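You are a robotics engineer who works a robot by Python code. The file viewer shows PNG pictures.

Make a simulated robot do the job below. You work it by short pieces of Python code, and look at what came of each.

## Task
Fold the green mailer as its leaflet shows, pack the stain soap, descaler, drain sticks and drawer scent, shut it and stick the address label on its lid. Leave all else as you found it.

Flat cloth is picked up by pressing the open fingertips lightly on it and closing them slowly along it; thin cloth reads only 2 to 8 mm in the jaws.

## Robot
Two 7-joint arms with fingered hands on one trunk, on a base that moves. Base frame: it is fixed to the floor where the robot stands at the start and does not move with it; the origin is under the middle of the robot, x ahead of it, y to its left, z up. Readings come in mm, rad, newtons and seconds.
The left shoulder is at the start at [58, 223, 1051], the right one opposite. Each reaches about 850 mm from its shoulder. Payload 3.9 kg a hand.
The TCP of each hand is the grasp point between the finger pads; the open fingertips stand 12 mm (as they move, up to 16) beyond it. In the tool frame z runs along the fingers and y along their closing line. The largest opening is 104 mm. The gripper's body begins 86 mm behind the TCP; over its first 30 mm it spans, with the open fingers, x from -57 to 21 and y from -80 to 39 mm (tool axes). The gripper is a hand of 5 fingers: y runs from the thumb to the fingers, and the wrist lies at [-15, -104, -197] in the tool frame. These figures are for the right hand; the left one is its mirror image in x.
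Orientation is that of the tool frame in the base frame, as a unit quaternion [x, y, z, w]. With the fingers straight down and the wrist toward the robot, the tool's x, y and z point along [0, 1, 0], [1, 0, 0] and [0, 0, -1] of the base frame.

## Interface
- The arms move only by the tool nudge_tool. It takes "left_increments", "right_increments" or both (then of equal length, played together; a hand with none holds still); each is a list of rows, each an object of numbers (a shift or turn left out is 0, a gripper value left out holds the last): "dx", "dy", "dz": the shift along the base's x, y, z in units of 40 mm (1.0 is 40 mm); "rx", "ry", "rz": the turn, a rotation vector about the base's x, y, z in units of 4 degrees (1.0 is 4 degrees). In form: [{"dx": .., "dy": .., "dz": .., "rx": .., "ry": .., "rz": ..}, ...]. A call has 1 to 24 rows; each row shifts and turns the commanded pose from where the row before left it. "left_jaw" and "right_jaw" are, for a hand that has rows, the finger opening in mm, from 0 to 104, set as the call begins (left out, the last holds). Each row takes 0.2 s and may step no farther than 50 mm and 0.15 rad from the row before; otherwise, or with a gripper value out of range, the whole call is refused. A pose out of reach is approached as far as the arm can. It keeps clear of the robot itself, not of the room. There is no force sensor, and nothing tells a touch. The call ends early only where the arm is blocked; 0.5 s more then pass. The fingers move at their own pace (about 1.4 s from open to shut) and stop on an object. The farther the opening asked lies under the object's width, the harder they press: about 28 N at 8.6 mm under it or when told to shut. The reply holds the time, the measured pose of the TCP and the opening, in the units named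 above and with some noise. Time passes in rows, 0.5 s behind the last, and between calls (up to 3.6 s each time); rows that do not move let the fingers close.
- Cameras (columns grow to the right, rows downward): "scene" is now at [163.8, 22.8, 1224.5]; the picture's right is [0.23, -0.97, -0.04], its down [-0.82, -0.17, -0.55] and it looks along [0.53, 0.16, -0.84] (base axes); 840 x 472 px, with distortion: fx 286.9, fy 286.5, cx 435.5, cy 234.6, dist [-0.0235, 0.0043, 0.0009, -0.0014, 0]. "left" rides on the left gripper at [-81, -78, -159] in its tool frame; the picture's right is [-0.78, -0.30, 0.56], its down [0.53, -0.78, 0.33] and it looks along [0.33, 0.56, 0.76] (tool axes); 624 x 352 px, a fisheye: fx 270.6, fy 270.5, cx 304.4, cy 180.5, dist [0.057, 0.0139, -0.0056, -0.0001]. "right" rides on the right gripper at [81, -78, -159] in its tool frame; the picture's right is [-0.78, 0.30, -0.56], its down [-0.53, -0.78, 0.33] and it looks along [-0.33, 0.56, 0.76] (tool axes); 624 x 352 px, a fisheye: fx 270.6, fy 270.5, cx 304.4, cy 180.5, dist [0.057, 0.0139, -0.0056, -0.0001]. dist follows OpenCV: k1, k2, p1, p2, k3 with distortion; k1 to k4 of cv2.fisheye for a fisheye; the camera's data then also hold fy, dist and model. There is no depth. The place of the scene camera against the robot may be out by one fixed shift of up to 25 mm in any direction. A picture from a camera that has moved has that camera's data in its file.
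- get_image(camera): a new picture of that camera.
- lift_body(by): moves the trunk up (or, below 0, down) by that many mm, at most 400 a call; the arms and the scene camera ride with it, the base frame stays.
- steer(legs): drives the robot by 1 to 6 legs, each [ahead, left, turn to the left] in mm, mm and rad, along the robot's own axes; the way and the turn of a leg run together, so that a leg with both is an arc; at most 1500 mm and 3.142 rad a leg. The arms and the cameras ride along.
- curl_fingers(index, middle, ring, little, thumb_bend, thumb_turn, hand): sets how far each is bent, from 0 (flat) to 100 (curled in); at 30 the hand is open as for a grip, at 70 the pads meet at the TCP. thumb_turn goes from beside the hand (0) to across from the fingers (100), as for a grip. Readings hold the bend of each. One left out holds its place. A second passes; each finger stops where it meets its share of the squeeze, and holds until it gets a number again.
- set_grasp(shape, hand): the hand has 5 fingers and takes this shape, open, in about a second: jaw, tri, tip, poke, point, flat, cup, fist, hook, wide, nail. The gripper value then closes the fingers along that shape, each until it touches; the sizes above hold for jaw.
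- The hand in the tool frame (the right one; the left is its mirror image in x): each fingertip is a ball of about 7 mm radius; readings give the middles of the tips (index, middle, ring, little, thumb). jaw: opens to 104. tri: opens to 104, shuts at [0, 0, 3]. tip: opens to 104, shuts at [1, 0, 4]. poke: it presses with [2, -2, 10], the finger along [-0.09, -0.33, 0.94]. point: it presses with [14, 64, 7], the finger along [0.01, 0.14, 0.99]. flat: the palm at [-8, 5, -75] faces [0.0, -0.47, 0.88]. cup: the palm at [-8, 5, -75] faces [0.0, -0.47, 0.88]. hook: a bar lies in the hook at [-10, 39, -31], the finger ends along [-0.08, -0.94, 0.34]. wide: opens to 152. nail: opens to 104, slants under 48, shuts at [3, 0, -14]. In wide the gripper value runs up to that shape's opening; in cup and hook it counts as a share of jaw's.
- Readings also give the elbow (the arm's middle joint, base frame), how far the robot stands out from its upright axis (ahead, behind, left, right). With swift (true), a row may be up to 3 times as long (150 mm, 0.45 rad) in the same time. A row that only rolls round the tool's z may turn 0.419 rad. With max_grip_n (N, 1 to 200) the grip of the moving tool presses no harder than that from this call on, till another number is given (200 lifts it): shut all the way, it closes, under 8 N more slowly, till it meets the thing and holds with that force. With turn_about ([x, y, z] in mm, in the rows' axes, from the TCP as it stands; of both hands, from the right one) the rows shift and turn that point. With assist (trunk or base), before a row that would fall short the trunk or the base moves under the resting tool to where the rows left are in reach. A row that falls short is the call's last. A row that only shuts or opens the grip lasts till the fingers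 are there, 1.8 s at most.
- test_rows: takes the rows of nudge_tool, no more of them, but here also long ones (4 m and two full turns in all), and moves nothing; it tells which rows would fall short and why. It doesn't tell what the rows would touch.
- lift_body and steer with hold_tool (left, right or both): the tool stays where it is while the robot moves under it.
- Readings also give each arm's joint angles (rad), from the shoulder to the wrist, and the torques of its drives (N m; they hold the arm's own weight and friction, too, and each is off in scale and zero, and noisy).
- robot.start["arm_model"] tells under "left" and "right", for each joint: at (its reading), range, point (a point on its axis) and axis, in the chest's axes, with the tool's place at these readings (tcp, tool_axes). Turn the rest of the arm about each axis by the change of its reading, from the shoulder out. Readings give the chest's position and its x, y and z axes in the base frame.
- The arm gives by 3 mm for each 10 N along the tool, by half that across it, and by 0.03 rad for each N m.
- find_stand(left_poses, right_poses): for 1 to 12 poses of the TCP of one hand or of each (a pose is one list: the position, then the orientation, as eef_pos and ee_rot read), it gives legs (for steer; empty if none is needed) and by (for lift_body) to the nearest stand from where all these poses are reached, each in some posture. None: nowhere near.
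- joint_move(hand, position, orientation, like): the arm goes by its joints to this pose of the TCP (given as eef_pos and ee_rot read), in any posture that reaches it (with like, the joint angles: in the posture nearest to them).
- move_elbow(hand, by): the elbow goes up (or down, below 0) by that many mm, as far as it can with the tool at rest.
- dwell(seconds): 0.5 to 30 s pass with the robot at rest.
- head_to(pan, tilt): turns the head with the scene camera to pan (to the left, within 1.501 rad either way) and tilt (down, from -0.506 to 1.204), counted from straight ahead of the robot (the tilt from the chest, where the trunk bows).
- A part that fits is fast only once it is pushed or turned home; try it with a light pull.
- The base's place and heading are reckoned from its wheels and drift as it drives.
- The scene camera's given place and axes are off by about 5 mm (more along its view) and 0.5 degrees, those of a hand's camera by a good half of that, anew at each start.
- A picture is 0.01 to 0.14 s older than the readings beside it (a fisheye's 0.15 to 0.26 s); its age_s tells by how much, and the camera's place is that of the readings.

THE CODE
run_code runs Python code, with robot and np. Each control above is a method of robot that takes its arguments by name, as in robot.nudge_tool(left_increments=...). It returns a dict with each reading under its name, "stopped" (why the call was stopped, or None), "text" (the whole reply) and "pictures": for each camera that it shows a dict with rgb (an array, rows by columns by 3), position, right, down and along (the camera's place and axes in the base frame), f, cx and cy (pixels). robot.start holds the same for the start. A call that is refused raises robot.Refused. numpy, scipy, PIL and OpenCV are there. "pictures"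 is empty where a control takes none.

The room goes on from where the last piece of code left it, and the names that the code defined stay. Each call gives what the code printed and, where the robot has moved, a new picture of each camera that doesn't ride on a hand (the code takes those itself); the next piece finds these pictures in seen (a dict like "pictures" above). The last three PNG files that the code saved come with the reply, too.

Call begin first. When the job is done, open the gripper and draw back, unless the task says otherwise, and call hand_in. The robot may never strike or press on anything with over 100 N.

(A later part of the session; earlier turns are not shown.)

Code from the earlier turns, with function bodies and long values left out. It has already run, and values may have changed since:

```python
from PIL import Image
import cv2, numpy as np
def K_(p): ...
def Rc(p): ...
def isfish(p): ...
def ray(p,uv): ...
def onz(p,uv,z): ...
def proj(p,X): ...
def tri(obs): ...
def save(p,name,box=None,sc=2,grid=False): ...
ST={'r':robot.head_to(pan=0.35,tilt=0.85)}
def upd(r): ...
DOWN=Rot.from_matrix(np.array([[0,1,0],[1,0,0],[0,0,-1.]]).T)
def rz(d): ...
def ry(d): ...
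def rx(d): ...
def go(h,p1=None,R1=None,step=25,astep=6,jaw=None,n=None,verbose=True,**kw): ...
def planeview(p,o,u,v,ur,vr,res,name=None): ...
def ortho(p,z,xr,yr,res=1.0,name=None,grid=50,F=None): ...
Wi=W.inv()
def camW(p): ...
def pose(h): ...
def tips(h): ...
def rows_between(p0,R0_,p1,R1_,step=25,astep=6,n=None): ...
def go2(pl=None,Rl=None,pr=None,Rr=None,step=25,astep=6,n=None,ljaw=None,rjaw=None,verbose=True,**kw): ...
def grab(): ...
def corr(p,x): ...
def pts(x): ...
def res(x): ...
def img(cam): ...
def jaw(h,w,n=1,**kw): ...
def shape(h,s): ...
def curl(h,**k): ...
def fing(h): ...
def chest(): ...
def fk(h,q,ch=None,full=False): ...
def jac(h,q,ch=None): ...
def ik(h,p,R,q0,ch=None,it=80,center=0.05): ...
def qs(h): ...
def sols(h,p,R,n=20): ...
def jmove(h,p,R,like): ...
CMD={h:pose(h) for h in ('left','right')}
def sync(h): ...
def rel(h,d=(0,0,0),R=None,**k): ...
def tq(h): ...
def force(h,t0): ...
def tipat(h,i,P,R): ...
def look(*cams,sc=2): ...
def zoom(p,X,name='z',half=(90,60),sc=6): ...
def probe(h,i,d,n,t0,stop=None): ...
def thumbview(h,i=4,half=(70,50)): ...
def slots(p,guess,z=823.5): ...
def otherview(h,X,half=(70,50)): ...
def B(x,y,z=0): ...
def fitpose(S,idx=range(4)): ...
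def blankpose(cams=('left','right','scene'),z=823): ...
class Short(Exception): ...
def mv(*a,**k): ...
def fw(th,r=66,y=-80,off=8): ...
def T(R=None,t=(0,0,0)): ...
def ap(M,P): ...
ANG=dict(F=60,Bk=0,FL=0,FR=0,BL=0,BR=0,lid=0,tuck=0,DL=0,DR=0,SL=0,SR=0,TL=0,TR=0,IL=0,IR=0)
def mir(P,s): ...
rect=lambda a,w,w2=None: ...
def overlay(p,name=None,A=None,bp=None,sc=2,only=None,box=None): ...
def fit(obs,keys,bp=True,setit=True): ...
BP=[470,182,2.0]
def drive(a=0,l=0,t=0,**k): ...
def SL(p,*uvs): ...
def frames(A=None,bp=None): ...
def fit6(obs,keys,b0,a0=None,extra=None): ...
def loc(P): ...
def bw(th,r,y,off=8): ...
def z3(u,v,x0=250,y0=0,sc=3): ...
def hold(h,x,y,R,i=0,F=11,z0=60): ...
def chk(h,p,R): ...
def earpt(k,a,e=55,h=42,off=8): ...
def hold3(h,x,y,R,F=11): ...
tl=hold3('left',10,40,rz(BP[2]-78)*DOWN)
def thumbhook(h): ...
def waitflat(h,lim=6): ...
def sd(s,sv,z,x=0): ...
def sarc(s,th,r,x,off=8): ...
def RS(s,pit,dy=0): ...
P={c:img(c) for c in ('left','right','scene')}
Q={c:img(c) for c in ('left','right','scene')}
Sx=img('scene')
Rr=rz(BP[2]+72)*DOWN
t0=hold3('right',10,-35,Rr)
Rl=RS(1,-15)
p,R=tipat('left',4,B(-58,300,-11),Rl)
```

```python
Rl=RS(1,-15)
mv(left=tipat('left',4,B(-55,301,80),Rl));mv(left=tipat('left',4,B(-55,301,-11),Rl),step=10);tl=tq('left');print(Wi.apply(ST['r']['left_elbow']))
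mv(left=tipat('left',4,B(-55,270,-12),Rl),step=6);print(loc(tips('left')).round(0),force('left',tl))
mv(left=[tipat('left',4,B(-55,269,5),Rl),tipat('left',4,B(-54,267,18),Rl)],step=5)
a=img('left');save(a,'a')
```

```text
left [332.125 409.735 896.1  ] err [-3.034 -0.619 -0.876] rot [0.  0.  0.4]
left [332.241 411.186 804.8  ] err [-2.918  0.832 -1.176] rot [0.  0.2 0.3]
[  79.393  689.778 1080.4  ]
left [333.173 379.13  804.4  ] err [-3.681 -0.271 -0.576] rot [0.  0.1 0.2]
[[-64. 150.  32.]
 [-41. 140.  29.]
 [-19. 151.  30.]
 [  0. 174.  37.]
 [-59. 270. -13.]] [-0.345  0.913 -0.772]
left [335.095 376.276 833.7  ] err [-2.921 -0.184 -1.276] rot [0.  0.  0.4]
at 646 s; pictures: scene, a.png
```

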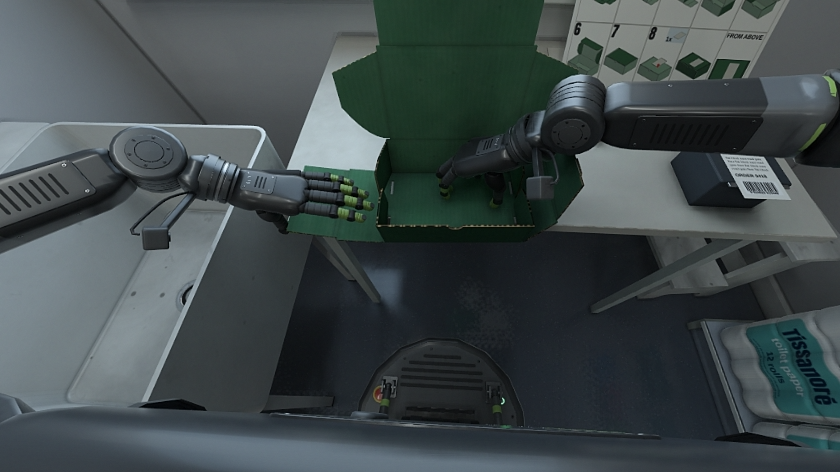

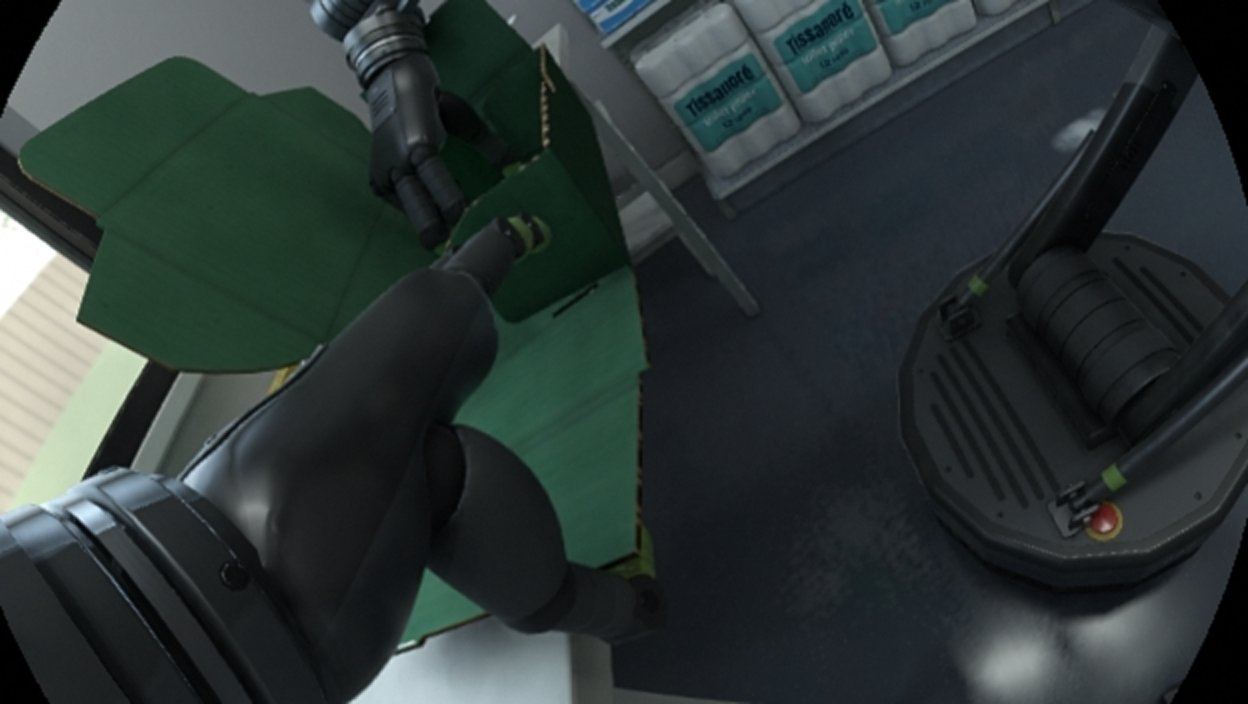

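```python
mv(left=[tipat('left',4,sarc(1,th,147,x),RS(1,p)) for th,x,p in ((16,-44,-18),(25,-36,-19),(35,-28,-20),(48,-24,-22),(60,-22,-24),(72,-22,-27),(84,-22,-30),(96,-22,-33))],step=7)
a=img('right')
mv(left=[tipat('left',4,sd(1,sv,z,-20),RS(1,p)) for sv,z,p in ((22,143,-33),(38,135,-33),(52,124,-33))],step=6);print(force('right',t0),force('left',tl))
b=img('right')
mv(left=[tipat('left',4,sd(1,sv,z,-20),RS(1,p)) for sv,z,p in ((32,142,-32),(0,152,-30),(-50,152,-30),(-110,145,-30))],step=12)
ANG.update(SL=55,TL=22,IL=12)
Image.fromarray(np.vstack([overlay(a,None,dict(SL=85,TL=12,IL=12),sc=1.5),overlay(b,None,dict(SL=90,TL=30,IL=25),sc=1.5)])).save('a.png')
overlay(img('right'),'right')
```

```text
left [376.512 225.204 975.4  ] err [-1.868  0.61  -0.059] rot [0.1 0.2 0.1]
left [380.7   179.867 949.6  ] err [-2.115 -0.313 -1.828] rot [0.3 0.4 0.2]
[-0.067 -1.098 11.597] [-2.962  9.256  0.661]
left [372.722 342.137 968.8  ] err [-1.255  0.437 -1.895] rot [ 0.2 -0.   0.3]
at 660 s; pictures: scene, a.png, right.png
```

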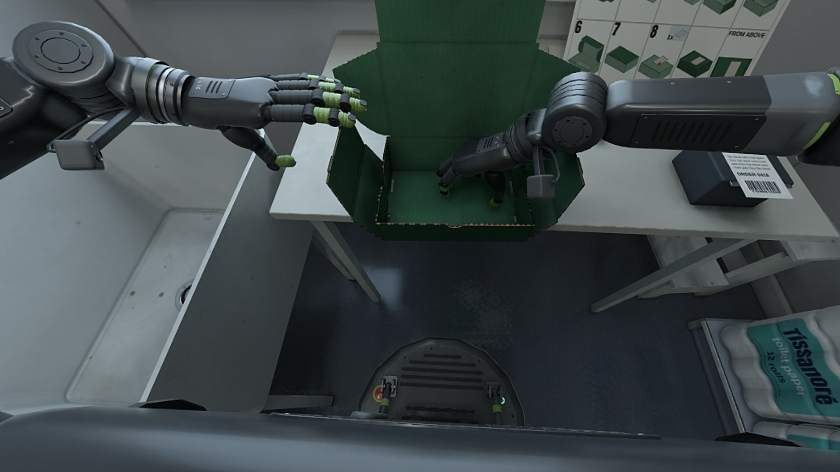

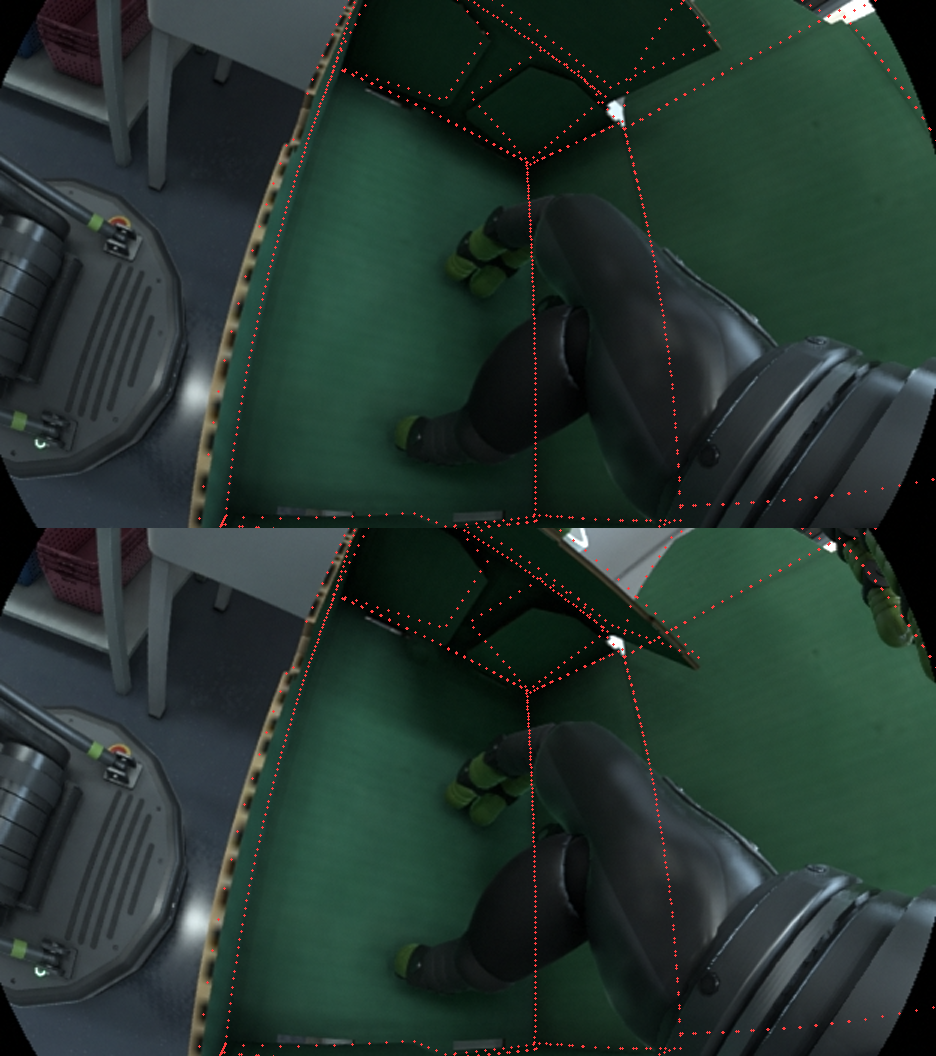

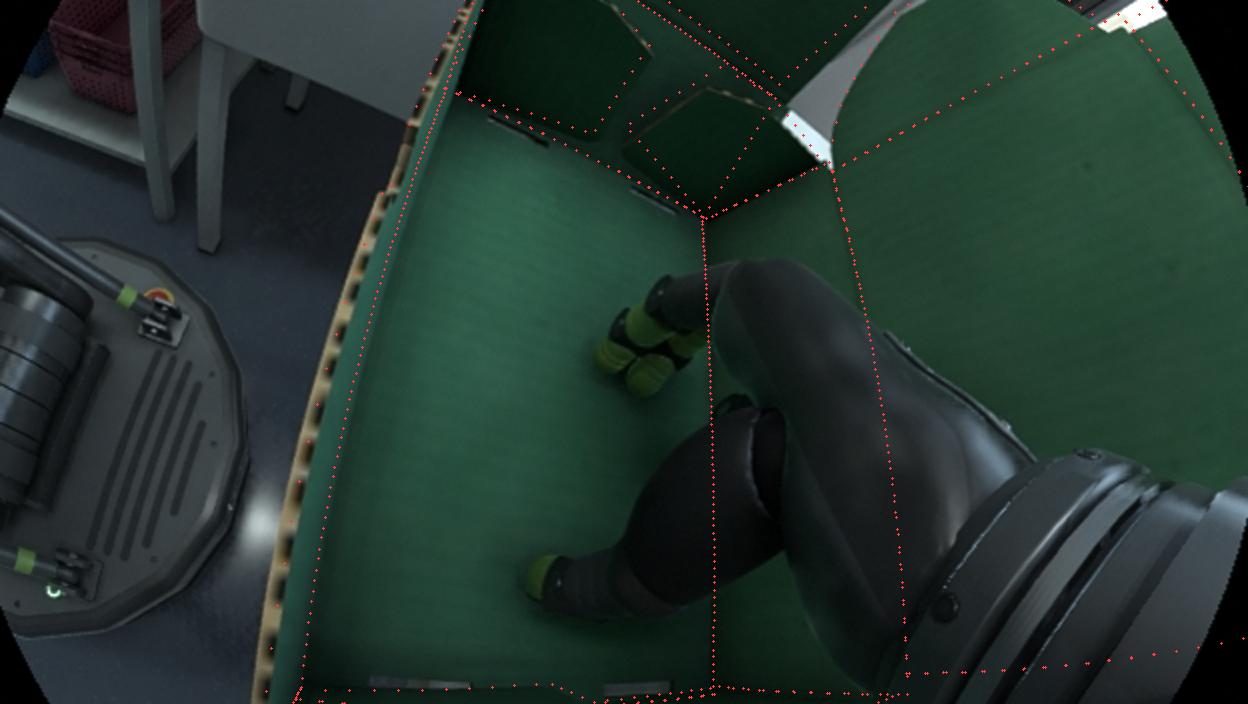

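```python
mv(left=(CMD['left'][0]+[0,45,0],None))
shape('left','jaw');jaw('left',104,n=5);fing('left')
def ball(psi,rho=60,off=8,S=90):
    Tt=min(0.55*psi,93);S_=np.radians(S);a=np.radians(S+Tt);b=np.radians(S+psi)
    d=lambda t:np.array([-np.cos(t),np.sin(t)])
    n=np.array([-np.sin(b),-np.cos(b)])
    return np.array([0,1.])+78*d(S_)+7*d(a)+rho*d(b)+off*n
def pinchpose(s,Pf,Pt,x=-10):
    Pf=np.array(Pf,float);Pt=np.array(Pt,float);d=Pf-Pt;L=np.linalg.norm(d);pit=-np.degrees(np.arctan2(d[1],d[0]))
    R=rz(BP[2]-s*90)*ry(pit)*DOWN;m=(Pf+Pt)/2
    return sd(s,m[0],m[1],x)-R.apply([0,0,3]),R,L-14,pit
def openpose(s,Pf,pit,x=-10):
    t=np.radians(-pit);return pinchpose(s,Pf,np.array(Pf)-118*np.array([np.cos(t),np.sin(t)]),x)
for psi in (55,70,80,95,110,125,140,155,168,180): print(psi,ball(psi).round(0))
p,R,w,_=openpose(1,(-72,133),-45);chk('left',p,R)
mv(left=(p,R),step=12)
W_=[openpose(1,P_,pt)[:2] for P_,pt in (((-50,134),-45),((-20,139),-45),((10,138),-45),(ball(50),-45),(ball(62),-44))]
mv(left=W_,step=7);print(loc(tips('left')).round(0))
P=look('left','right')
```

```text
left [370.759 386.856 970.   ] err [-3.218  0.157 -0.695] rot [ 0.1 -0.   0.3]
jaw 96.9 [30.0, 30.0, 30.0, 34.0, 29.0, 97.0] [[-6.2, 58.6, 3.2], [10.8, 60.3, 4.3], [28.2, 59.1, -0.2], [41.7, 53.9, -17.2], [0.3, -59.6, 1.8]]
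55 [ 48. 126.]
70 [ 58. 113.]
80 [ 63. 102.]
95 [66. 86.]
110 [65. 69.]
125 [60. 54.]
140 [52. 40.]
155 [40. 29.]
168 [27. 22.]
180 [15. 19.]
ik [ 0.3   0.77  0.07  1.74  2.19 -1.51 -1.18] e 0.0 m 0.5 elbow [ 95. 600. 884.] wrist [382. 595. 981.]
left [376.686 381.864 914.   ] err [-2.093  0.889 -1.402] rot [0.1 0.1 0.1]
left [381.185 257.407 903.   ] err [-4.4    0.707 -0.201] rot [-0.2  0.2  0.1]
[[-20.  69. 120.]
 [ -3.  67. 120.]
 [ 14.  71. 122.]
 [ 28.  86. 131.]
 [-14. 154.  38.]]
at 670 s; pictures: scene, left.png, right.png
```

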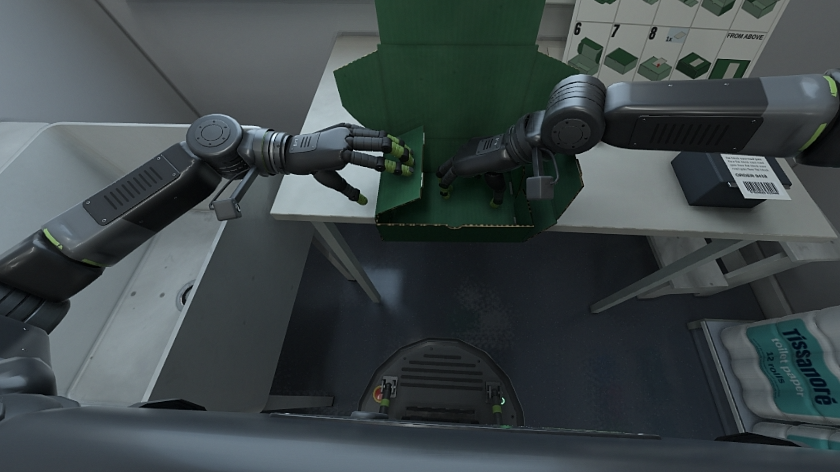

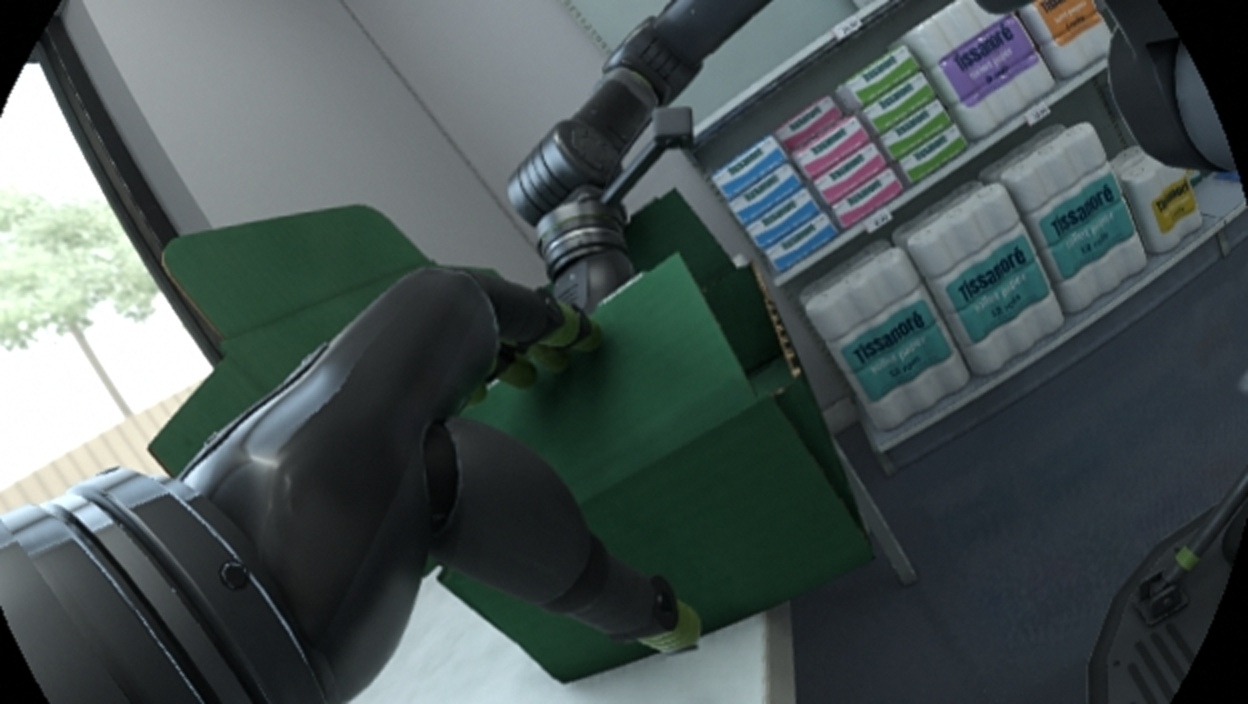

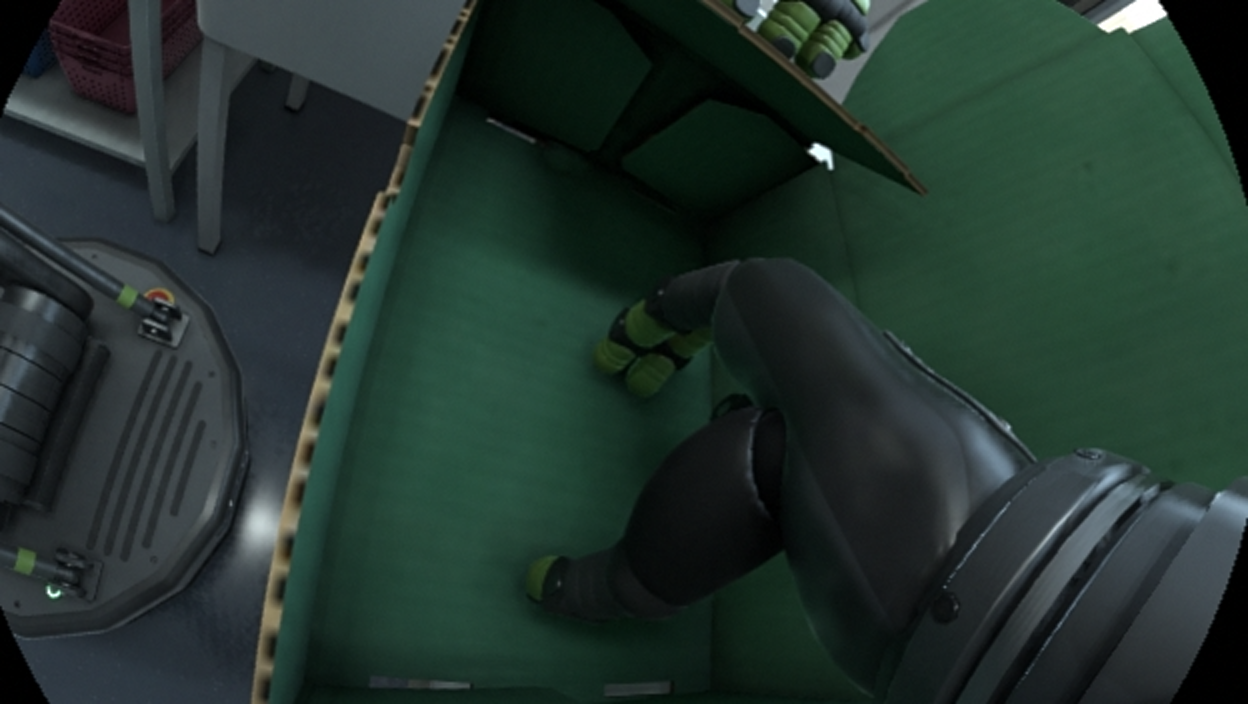

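```python
print('elbow',Wi.apply(ST['r']['left_elbow']))
def rollstep(h,s,Pf,Pt,x=-10,n=2):
    p,R,w,pit=pinchpose(s,Pf,Pt,x)
    mv(**{h:(p,R),('ljaw' if h=='left' else 'rjaw'):float(np.clip(w,0,104))},step=8,astep=4,v=False)
    t=loc(tips(h));return round(w),round(pit),[(round(120.5-s*t[i][1]),round(t[i][2])) for i in (1,4)]
tl=tq('left')
for psi,Pt in ((68,(-26,42)),(74,(-19,45)),(80,(-14,48)),(88,(-11,50)),(100,(-10,50)),(112,(-10,48)),(122,(-10,46)),(131,(-10,43)),(140,(-10,40))):
    print(psi,rollstep('left',1,ball(psi),Pt,-7),force('left',tl).round(1),force('right',t0).round(1))
    if psi==100: a=img('right')
save(a,'a');P=look('left','right')
```

```text
elbow [137.806 644.131 973.4  ]
68 (96, -41, [(56, 114), (-23, 44)]) [-1.1 -0.8  0.2] [ 0.6 -0.4 10.7]
74 (87, -39, [(53, 102), (-6, 51)]) [-0.8  4.1 -2.2] [ 0.  -2.  11.4]
80 (80, -35, [(62, 99), (-7, 50)]) [-1.3  1.2  0.3] [ 0.2 -0.9 11.3]
88 (74, -30, [(65, 92), (-13, 48)]) [-2.2  2.5  1.2] [-0.1 -1.3 11.6]
100 (68, -22, [(63, 79), (-15, 49)]) [-2.5  3.2  2.8] [ 0.3 -0.8 11.2]
112 (63, -14, [(65, 66), (-11, 48)]) [-1.8  2.6  2. ] [ 0.  -0.8 11.3]
122 (58, -9, [(63, 57), (-10, 47)]) [-2.1  2.5  1.5] [-0.  -0.3 11.2]
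131 (53, -4, [(58, 46), (-11, 41)]) [-2.9  1.7  2.3] [-0.2 -0.5 11.4]
140 (48, 0, [(52, 40), (-7, 41)]) [-2.6  1.7  3.5] [ 0.3 -0.2 10.9]
at 677 s; pictures: scene, a.png, left.png, right.png
```

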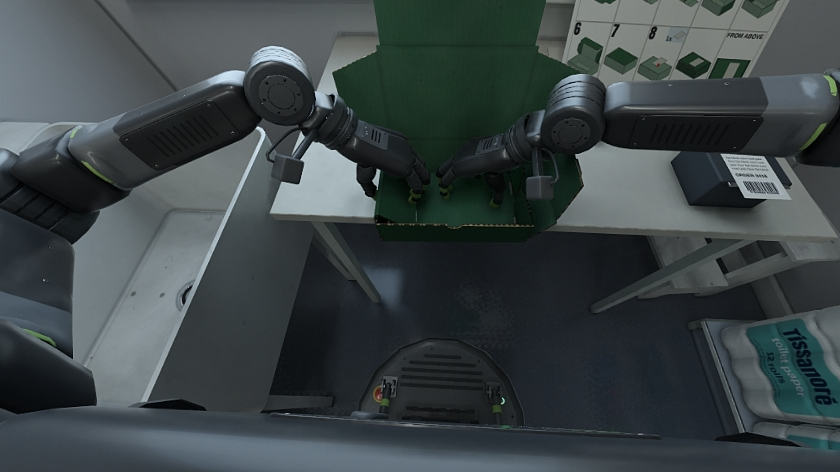

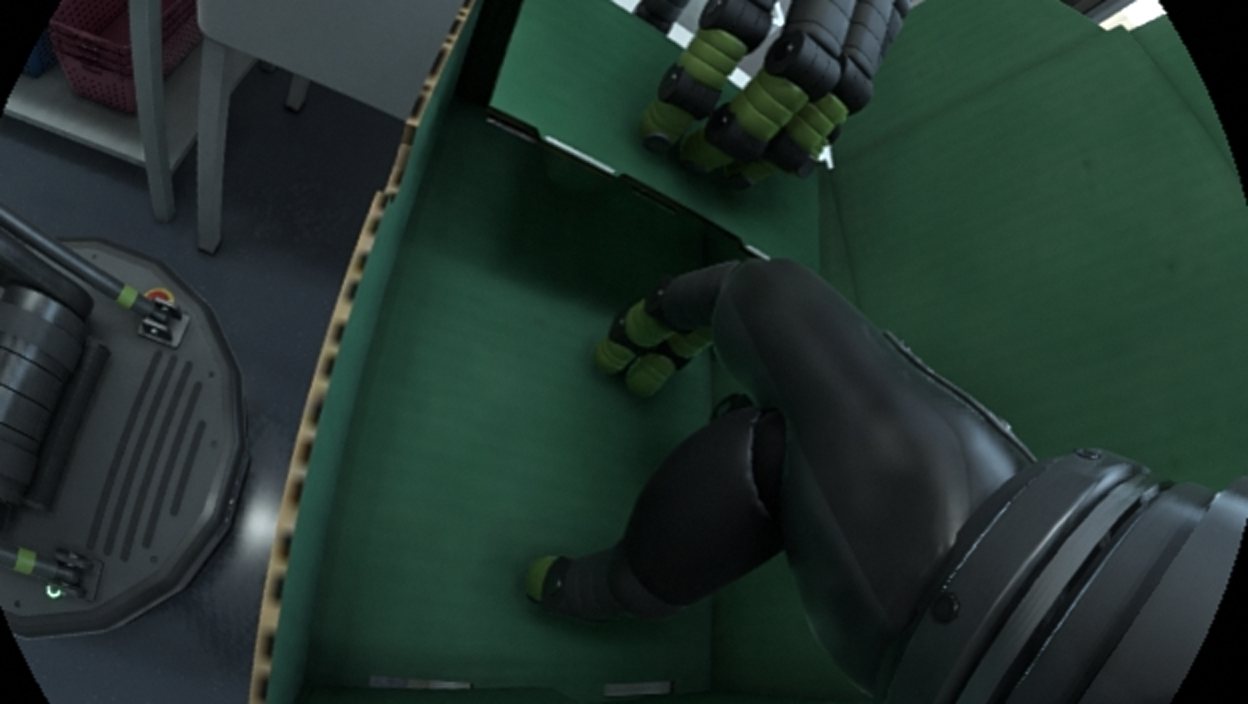

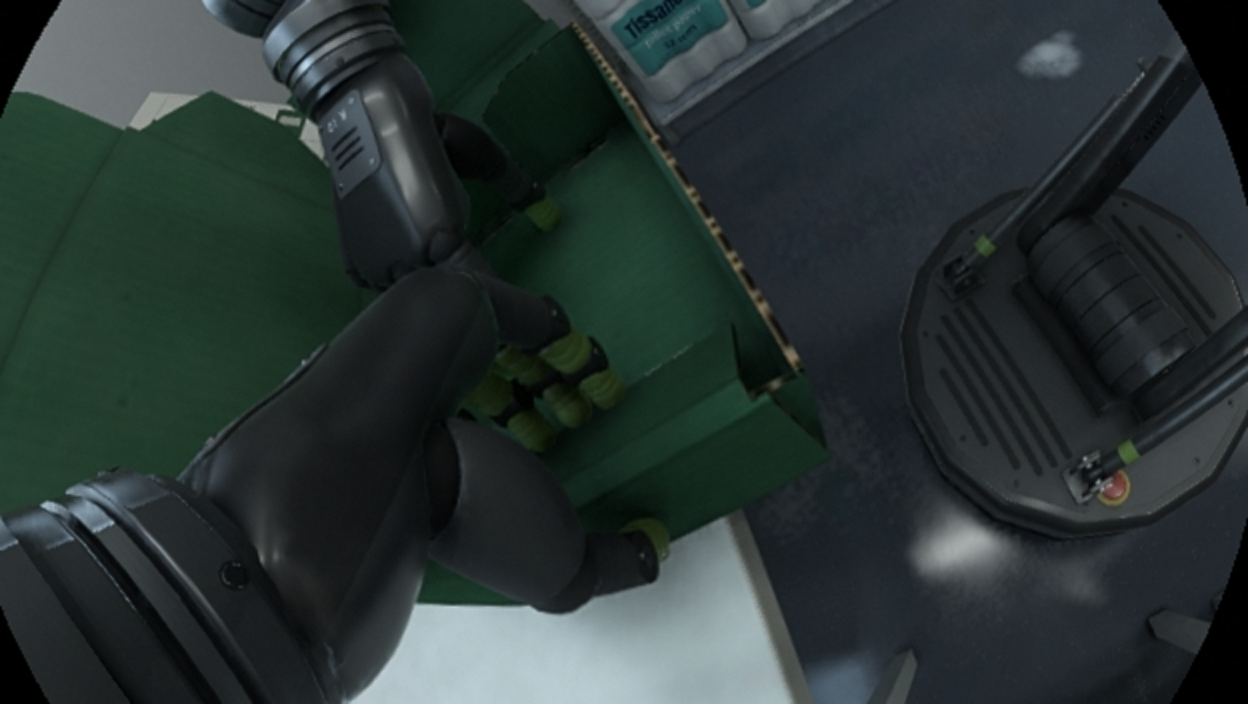

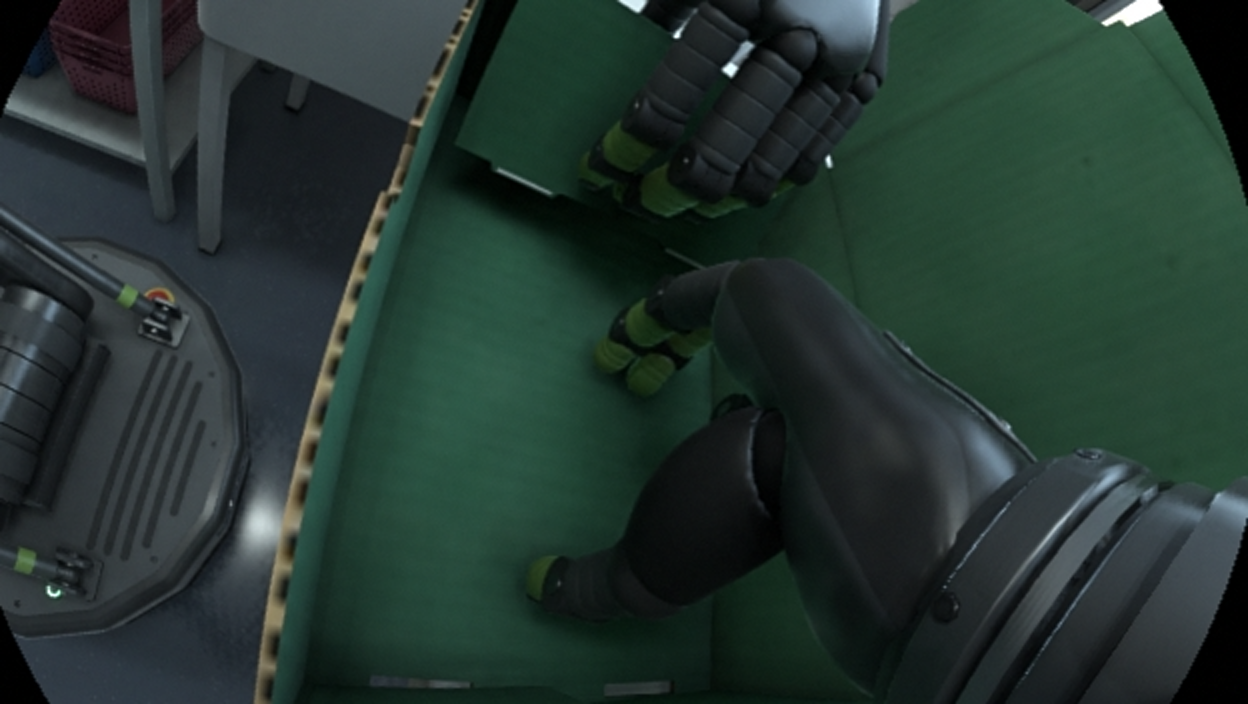

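```python
ims=[]
for psi,Pt in ((148,(-10,36)),(155,(-10,32)),(161,(-9,29)),(167,(-9,27)),(172,(-9,26))):
    print(psi,rollstep('left',1,ball(psi),Pt,-7),force('left',tl).round(1),force('right',t0).round(1),ST['r']['left_grip_width'])
    if psi in (155,161,167,172): ims.append(img('right')['rgb'][0:160,200:440])
save(np.vstack([np.hstack(ims[:2]),np.hstack(ims[2:])]),'a',sc=3);P=look('left')
```

```text
148 (42, 3, [(49, 35), (-8, 38)]) [-2.3  0.1  6.2] [ 0.3 -0.1 10.9] 43.6
155 (36, 4, [(49, 33), (-7, 37)]) [-2.5 -2.5 10.1] [ 0.5  0.3 10.8] 43.2
161 (29, 5, [(47, 30), (-9, 35)]) [-2.1 -5.1 13.3] [ 0.7  0.7 10.4] 42.9
167 (24, 7, [(49, 29), (-7, 35)]) [-1.8 -7.5 15.8] [ 0.5  0.5 10.2] 42.9
172 (19, 10, [(47, 30), (-9, 37)]) [ -1.  -11.   16.5] [ 0.2  0.3 10.6] 43.3
at 681 s; pictures: scene, a.png, left.png
```

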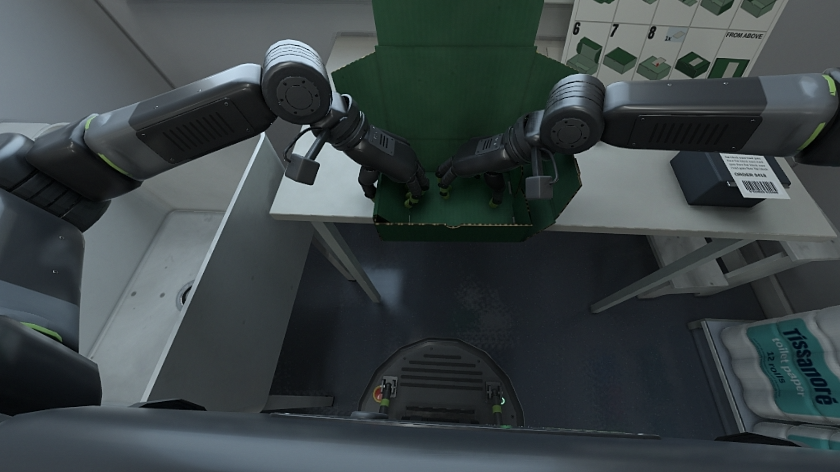

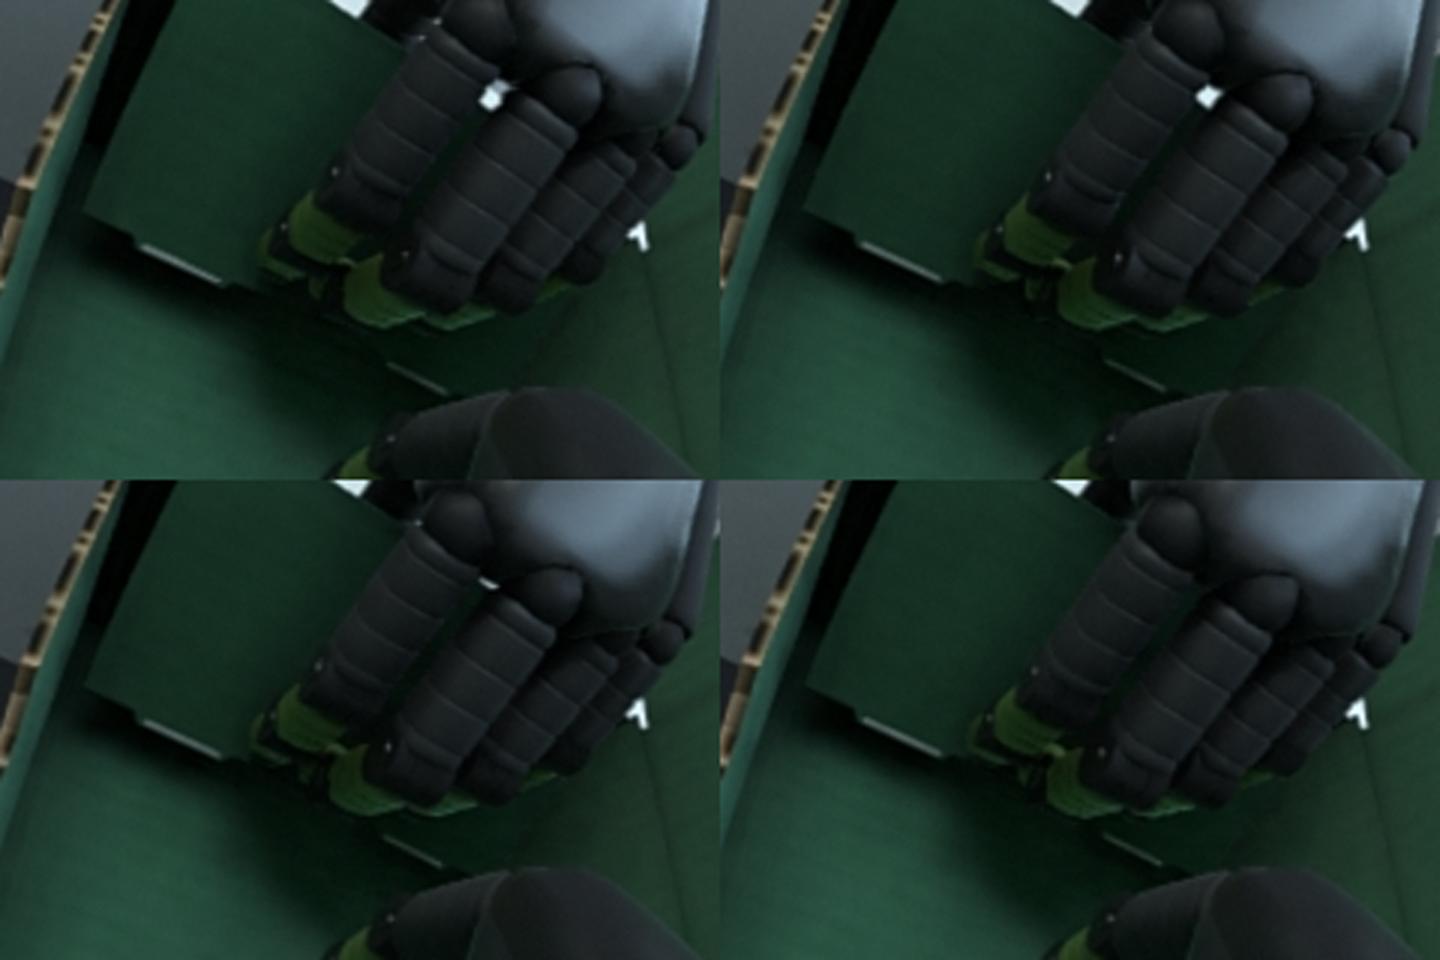

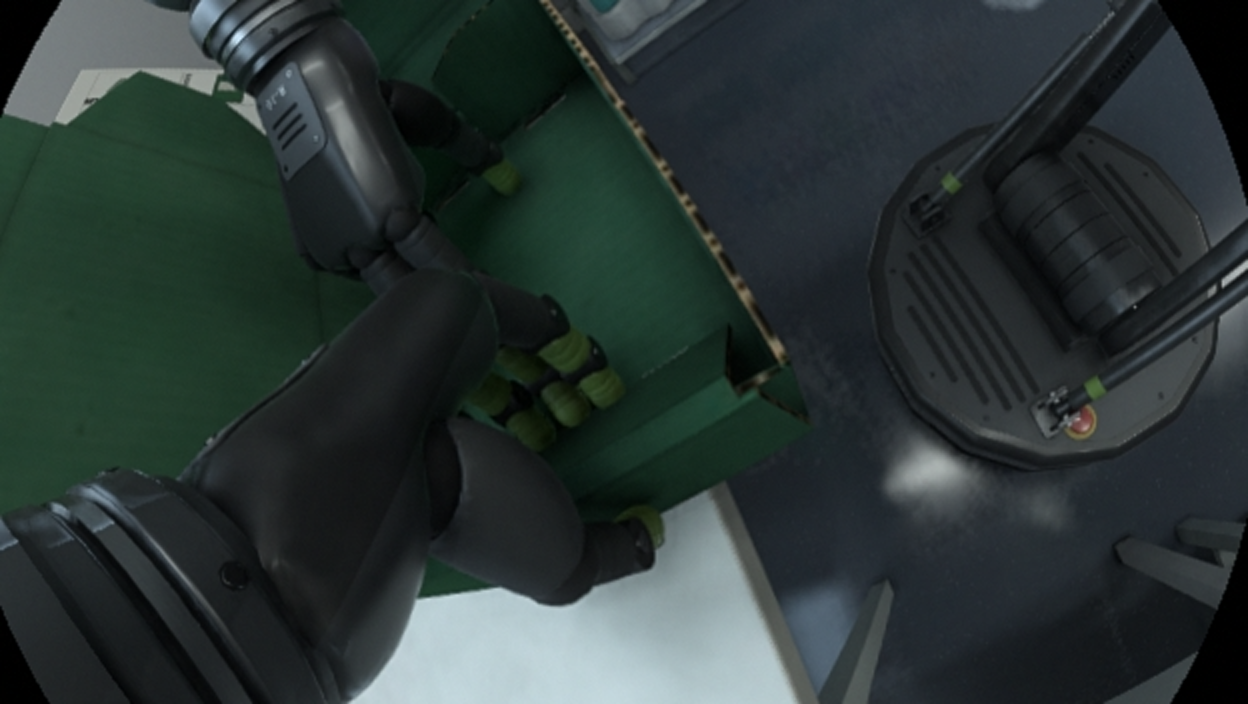

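```python
print(pose('left'), tips('left'))
print(BP, ANG)
look('scene','left','right')
```

```text
(array([386.565, 250.378, 858.9  ]), Rotation.from_matrix(array([[ 0.999,  0.05 ,  0.007],
                            [ 0.049, -0.988,  0.146],
                            [ 0.014, -0.146, -0.989]]))) [[382.308 221.181 850.208]
 [399.103 219.309 851.558]
 [415.976 223.191 855.782]
 [430.564 224.677 867.218]
 [386.083 274.568 858.733]]
[401.6886451809053, 145.53536926076967, 3.1348712071172935] {'F': 81.71648988922371, 'Bk': 76.31275228921875, 'FL': 88, 'FR': 96, 'BL': 80, 'BR': 92, 'lid': 8.313261586366686, 'tuck': 0, 'DL': 9.293556663870637, 'DR': 0, 'SL': 55, 'SR': 52, 'TL': 22, 'TR': 25, 'IL': 12, 'IR': 15}
at 681 s; pictures: scene.png, left.png, right.png
```

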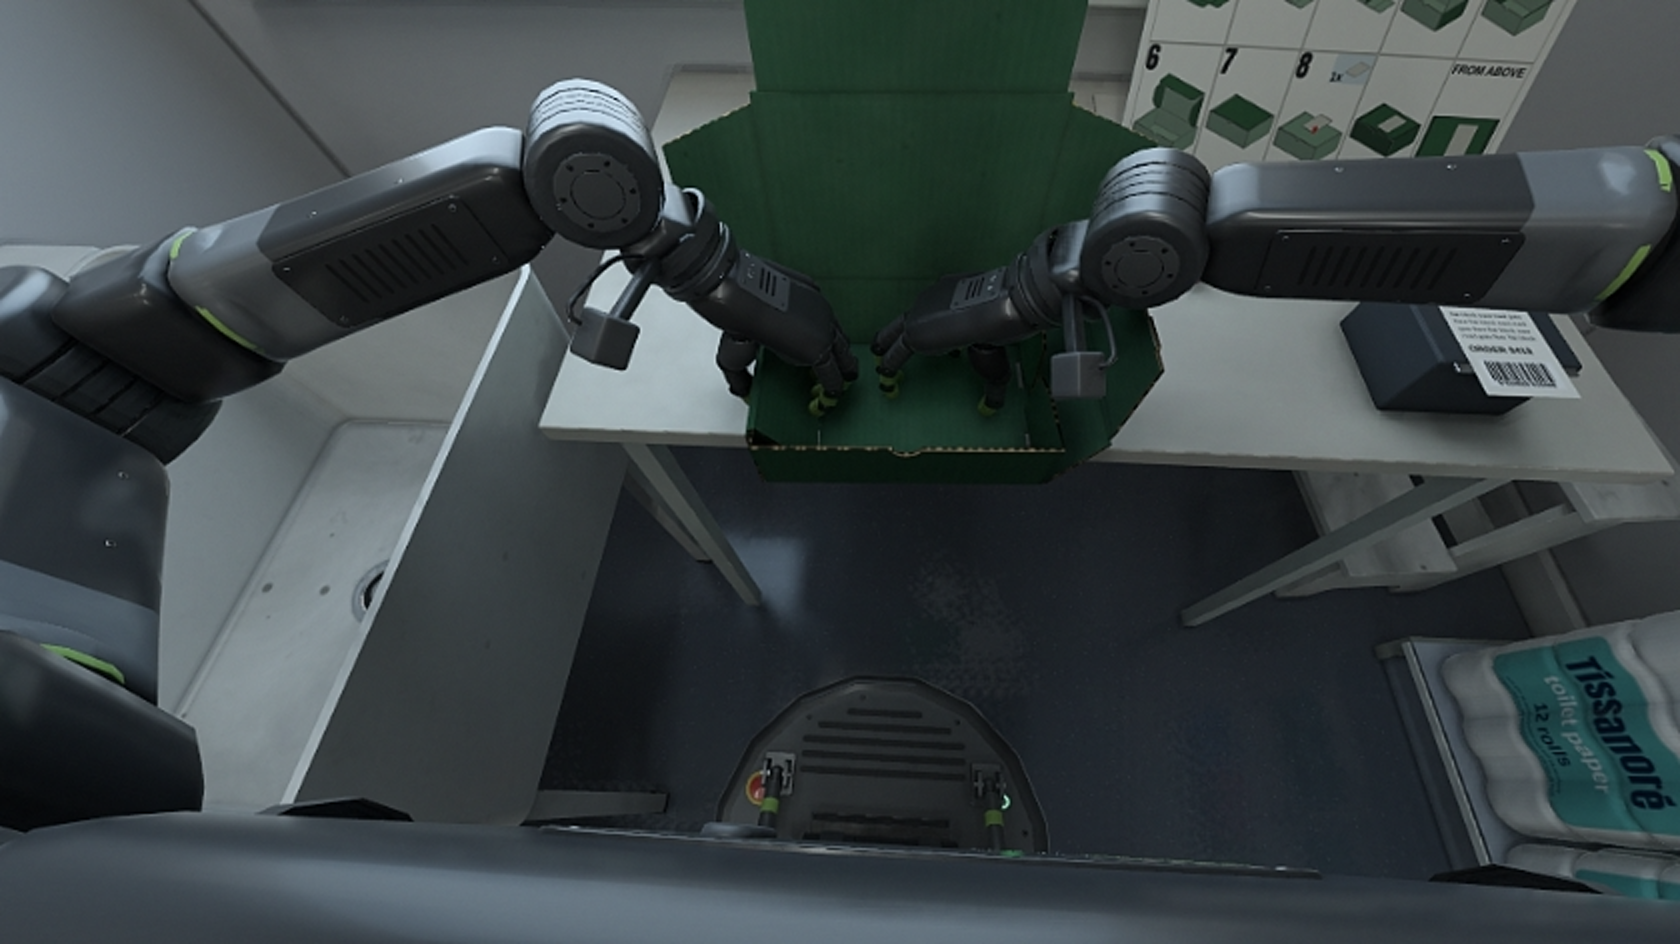

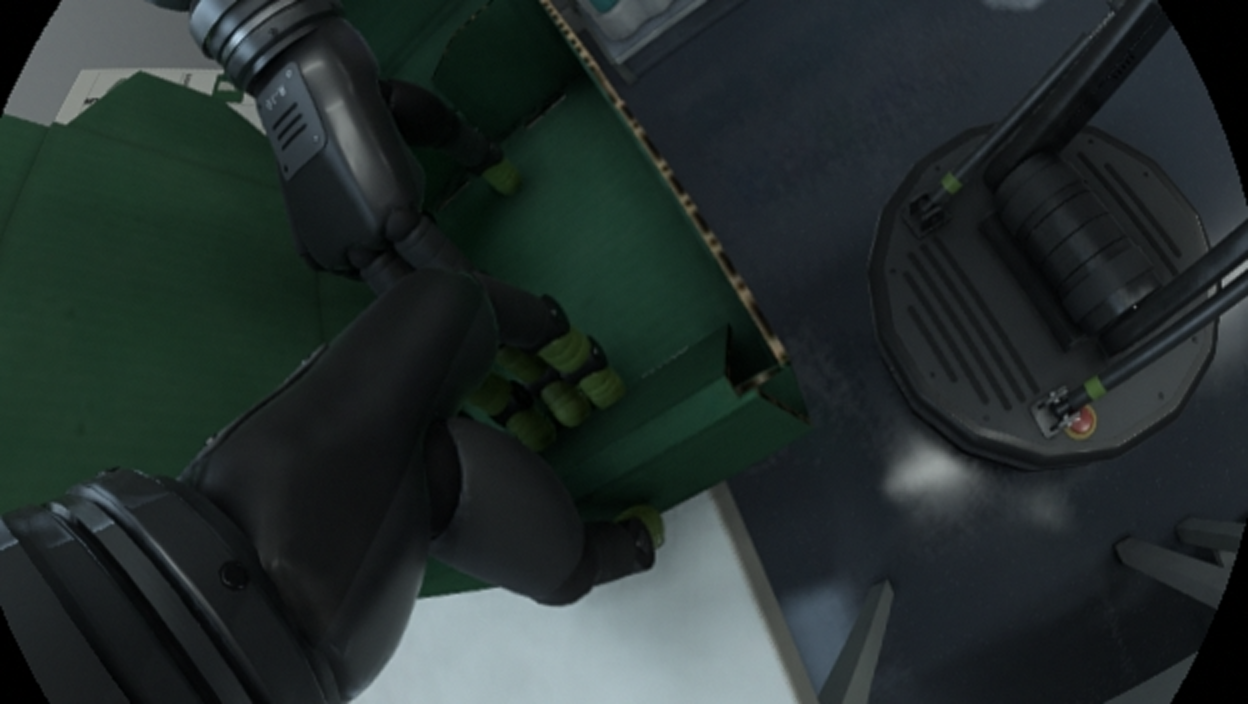

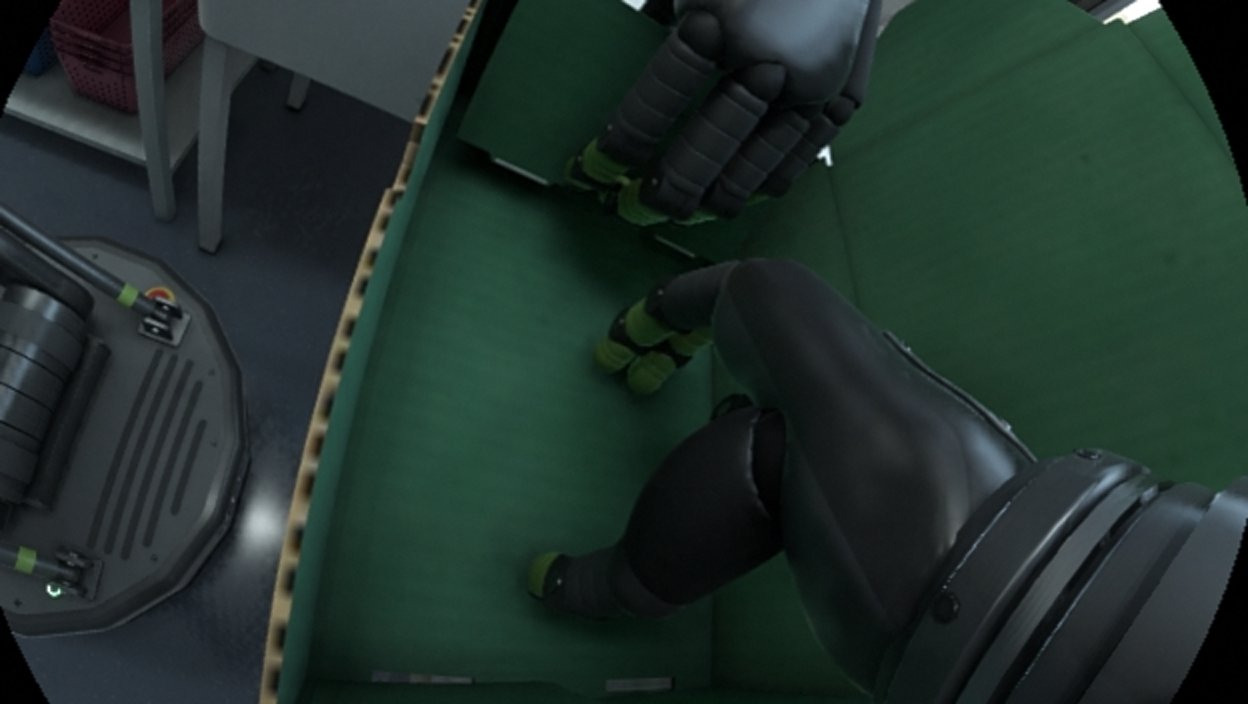

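```python
pl=img('left');pr=img('right');ps=img('scene')
def bright(p,g=0.6):
    q=dict(p);q['rgb']=(255*(p['rgb']/255.)**g).astype(np.uint8);return q
save(bright(pl),'a',box=(270,130,430,290),sc=6,grid=True)
save(bright(pr),'b',box=(190,0,430,150),sc=5,grid=True)
save(bright(ps),'c',box=(350,150,450,250),sc=9,grid=True)
```

```text
at 681 s; pictures: a.png, b.png, c.png
```

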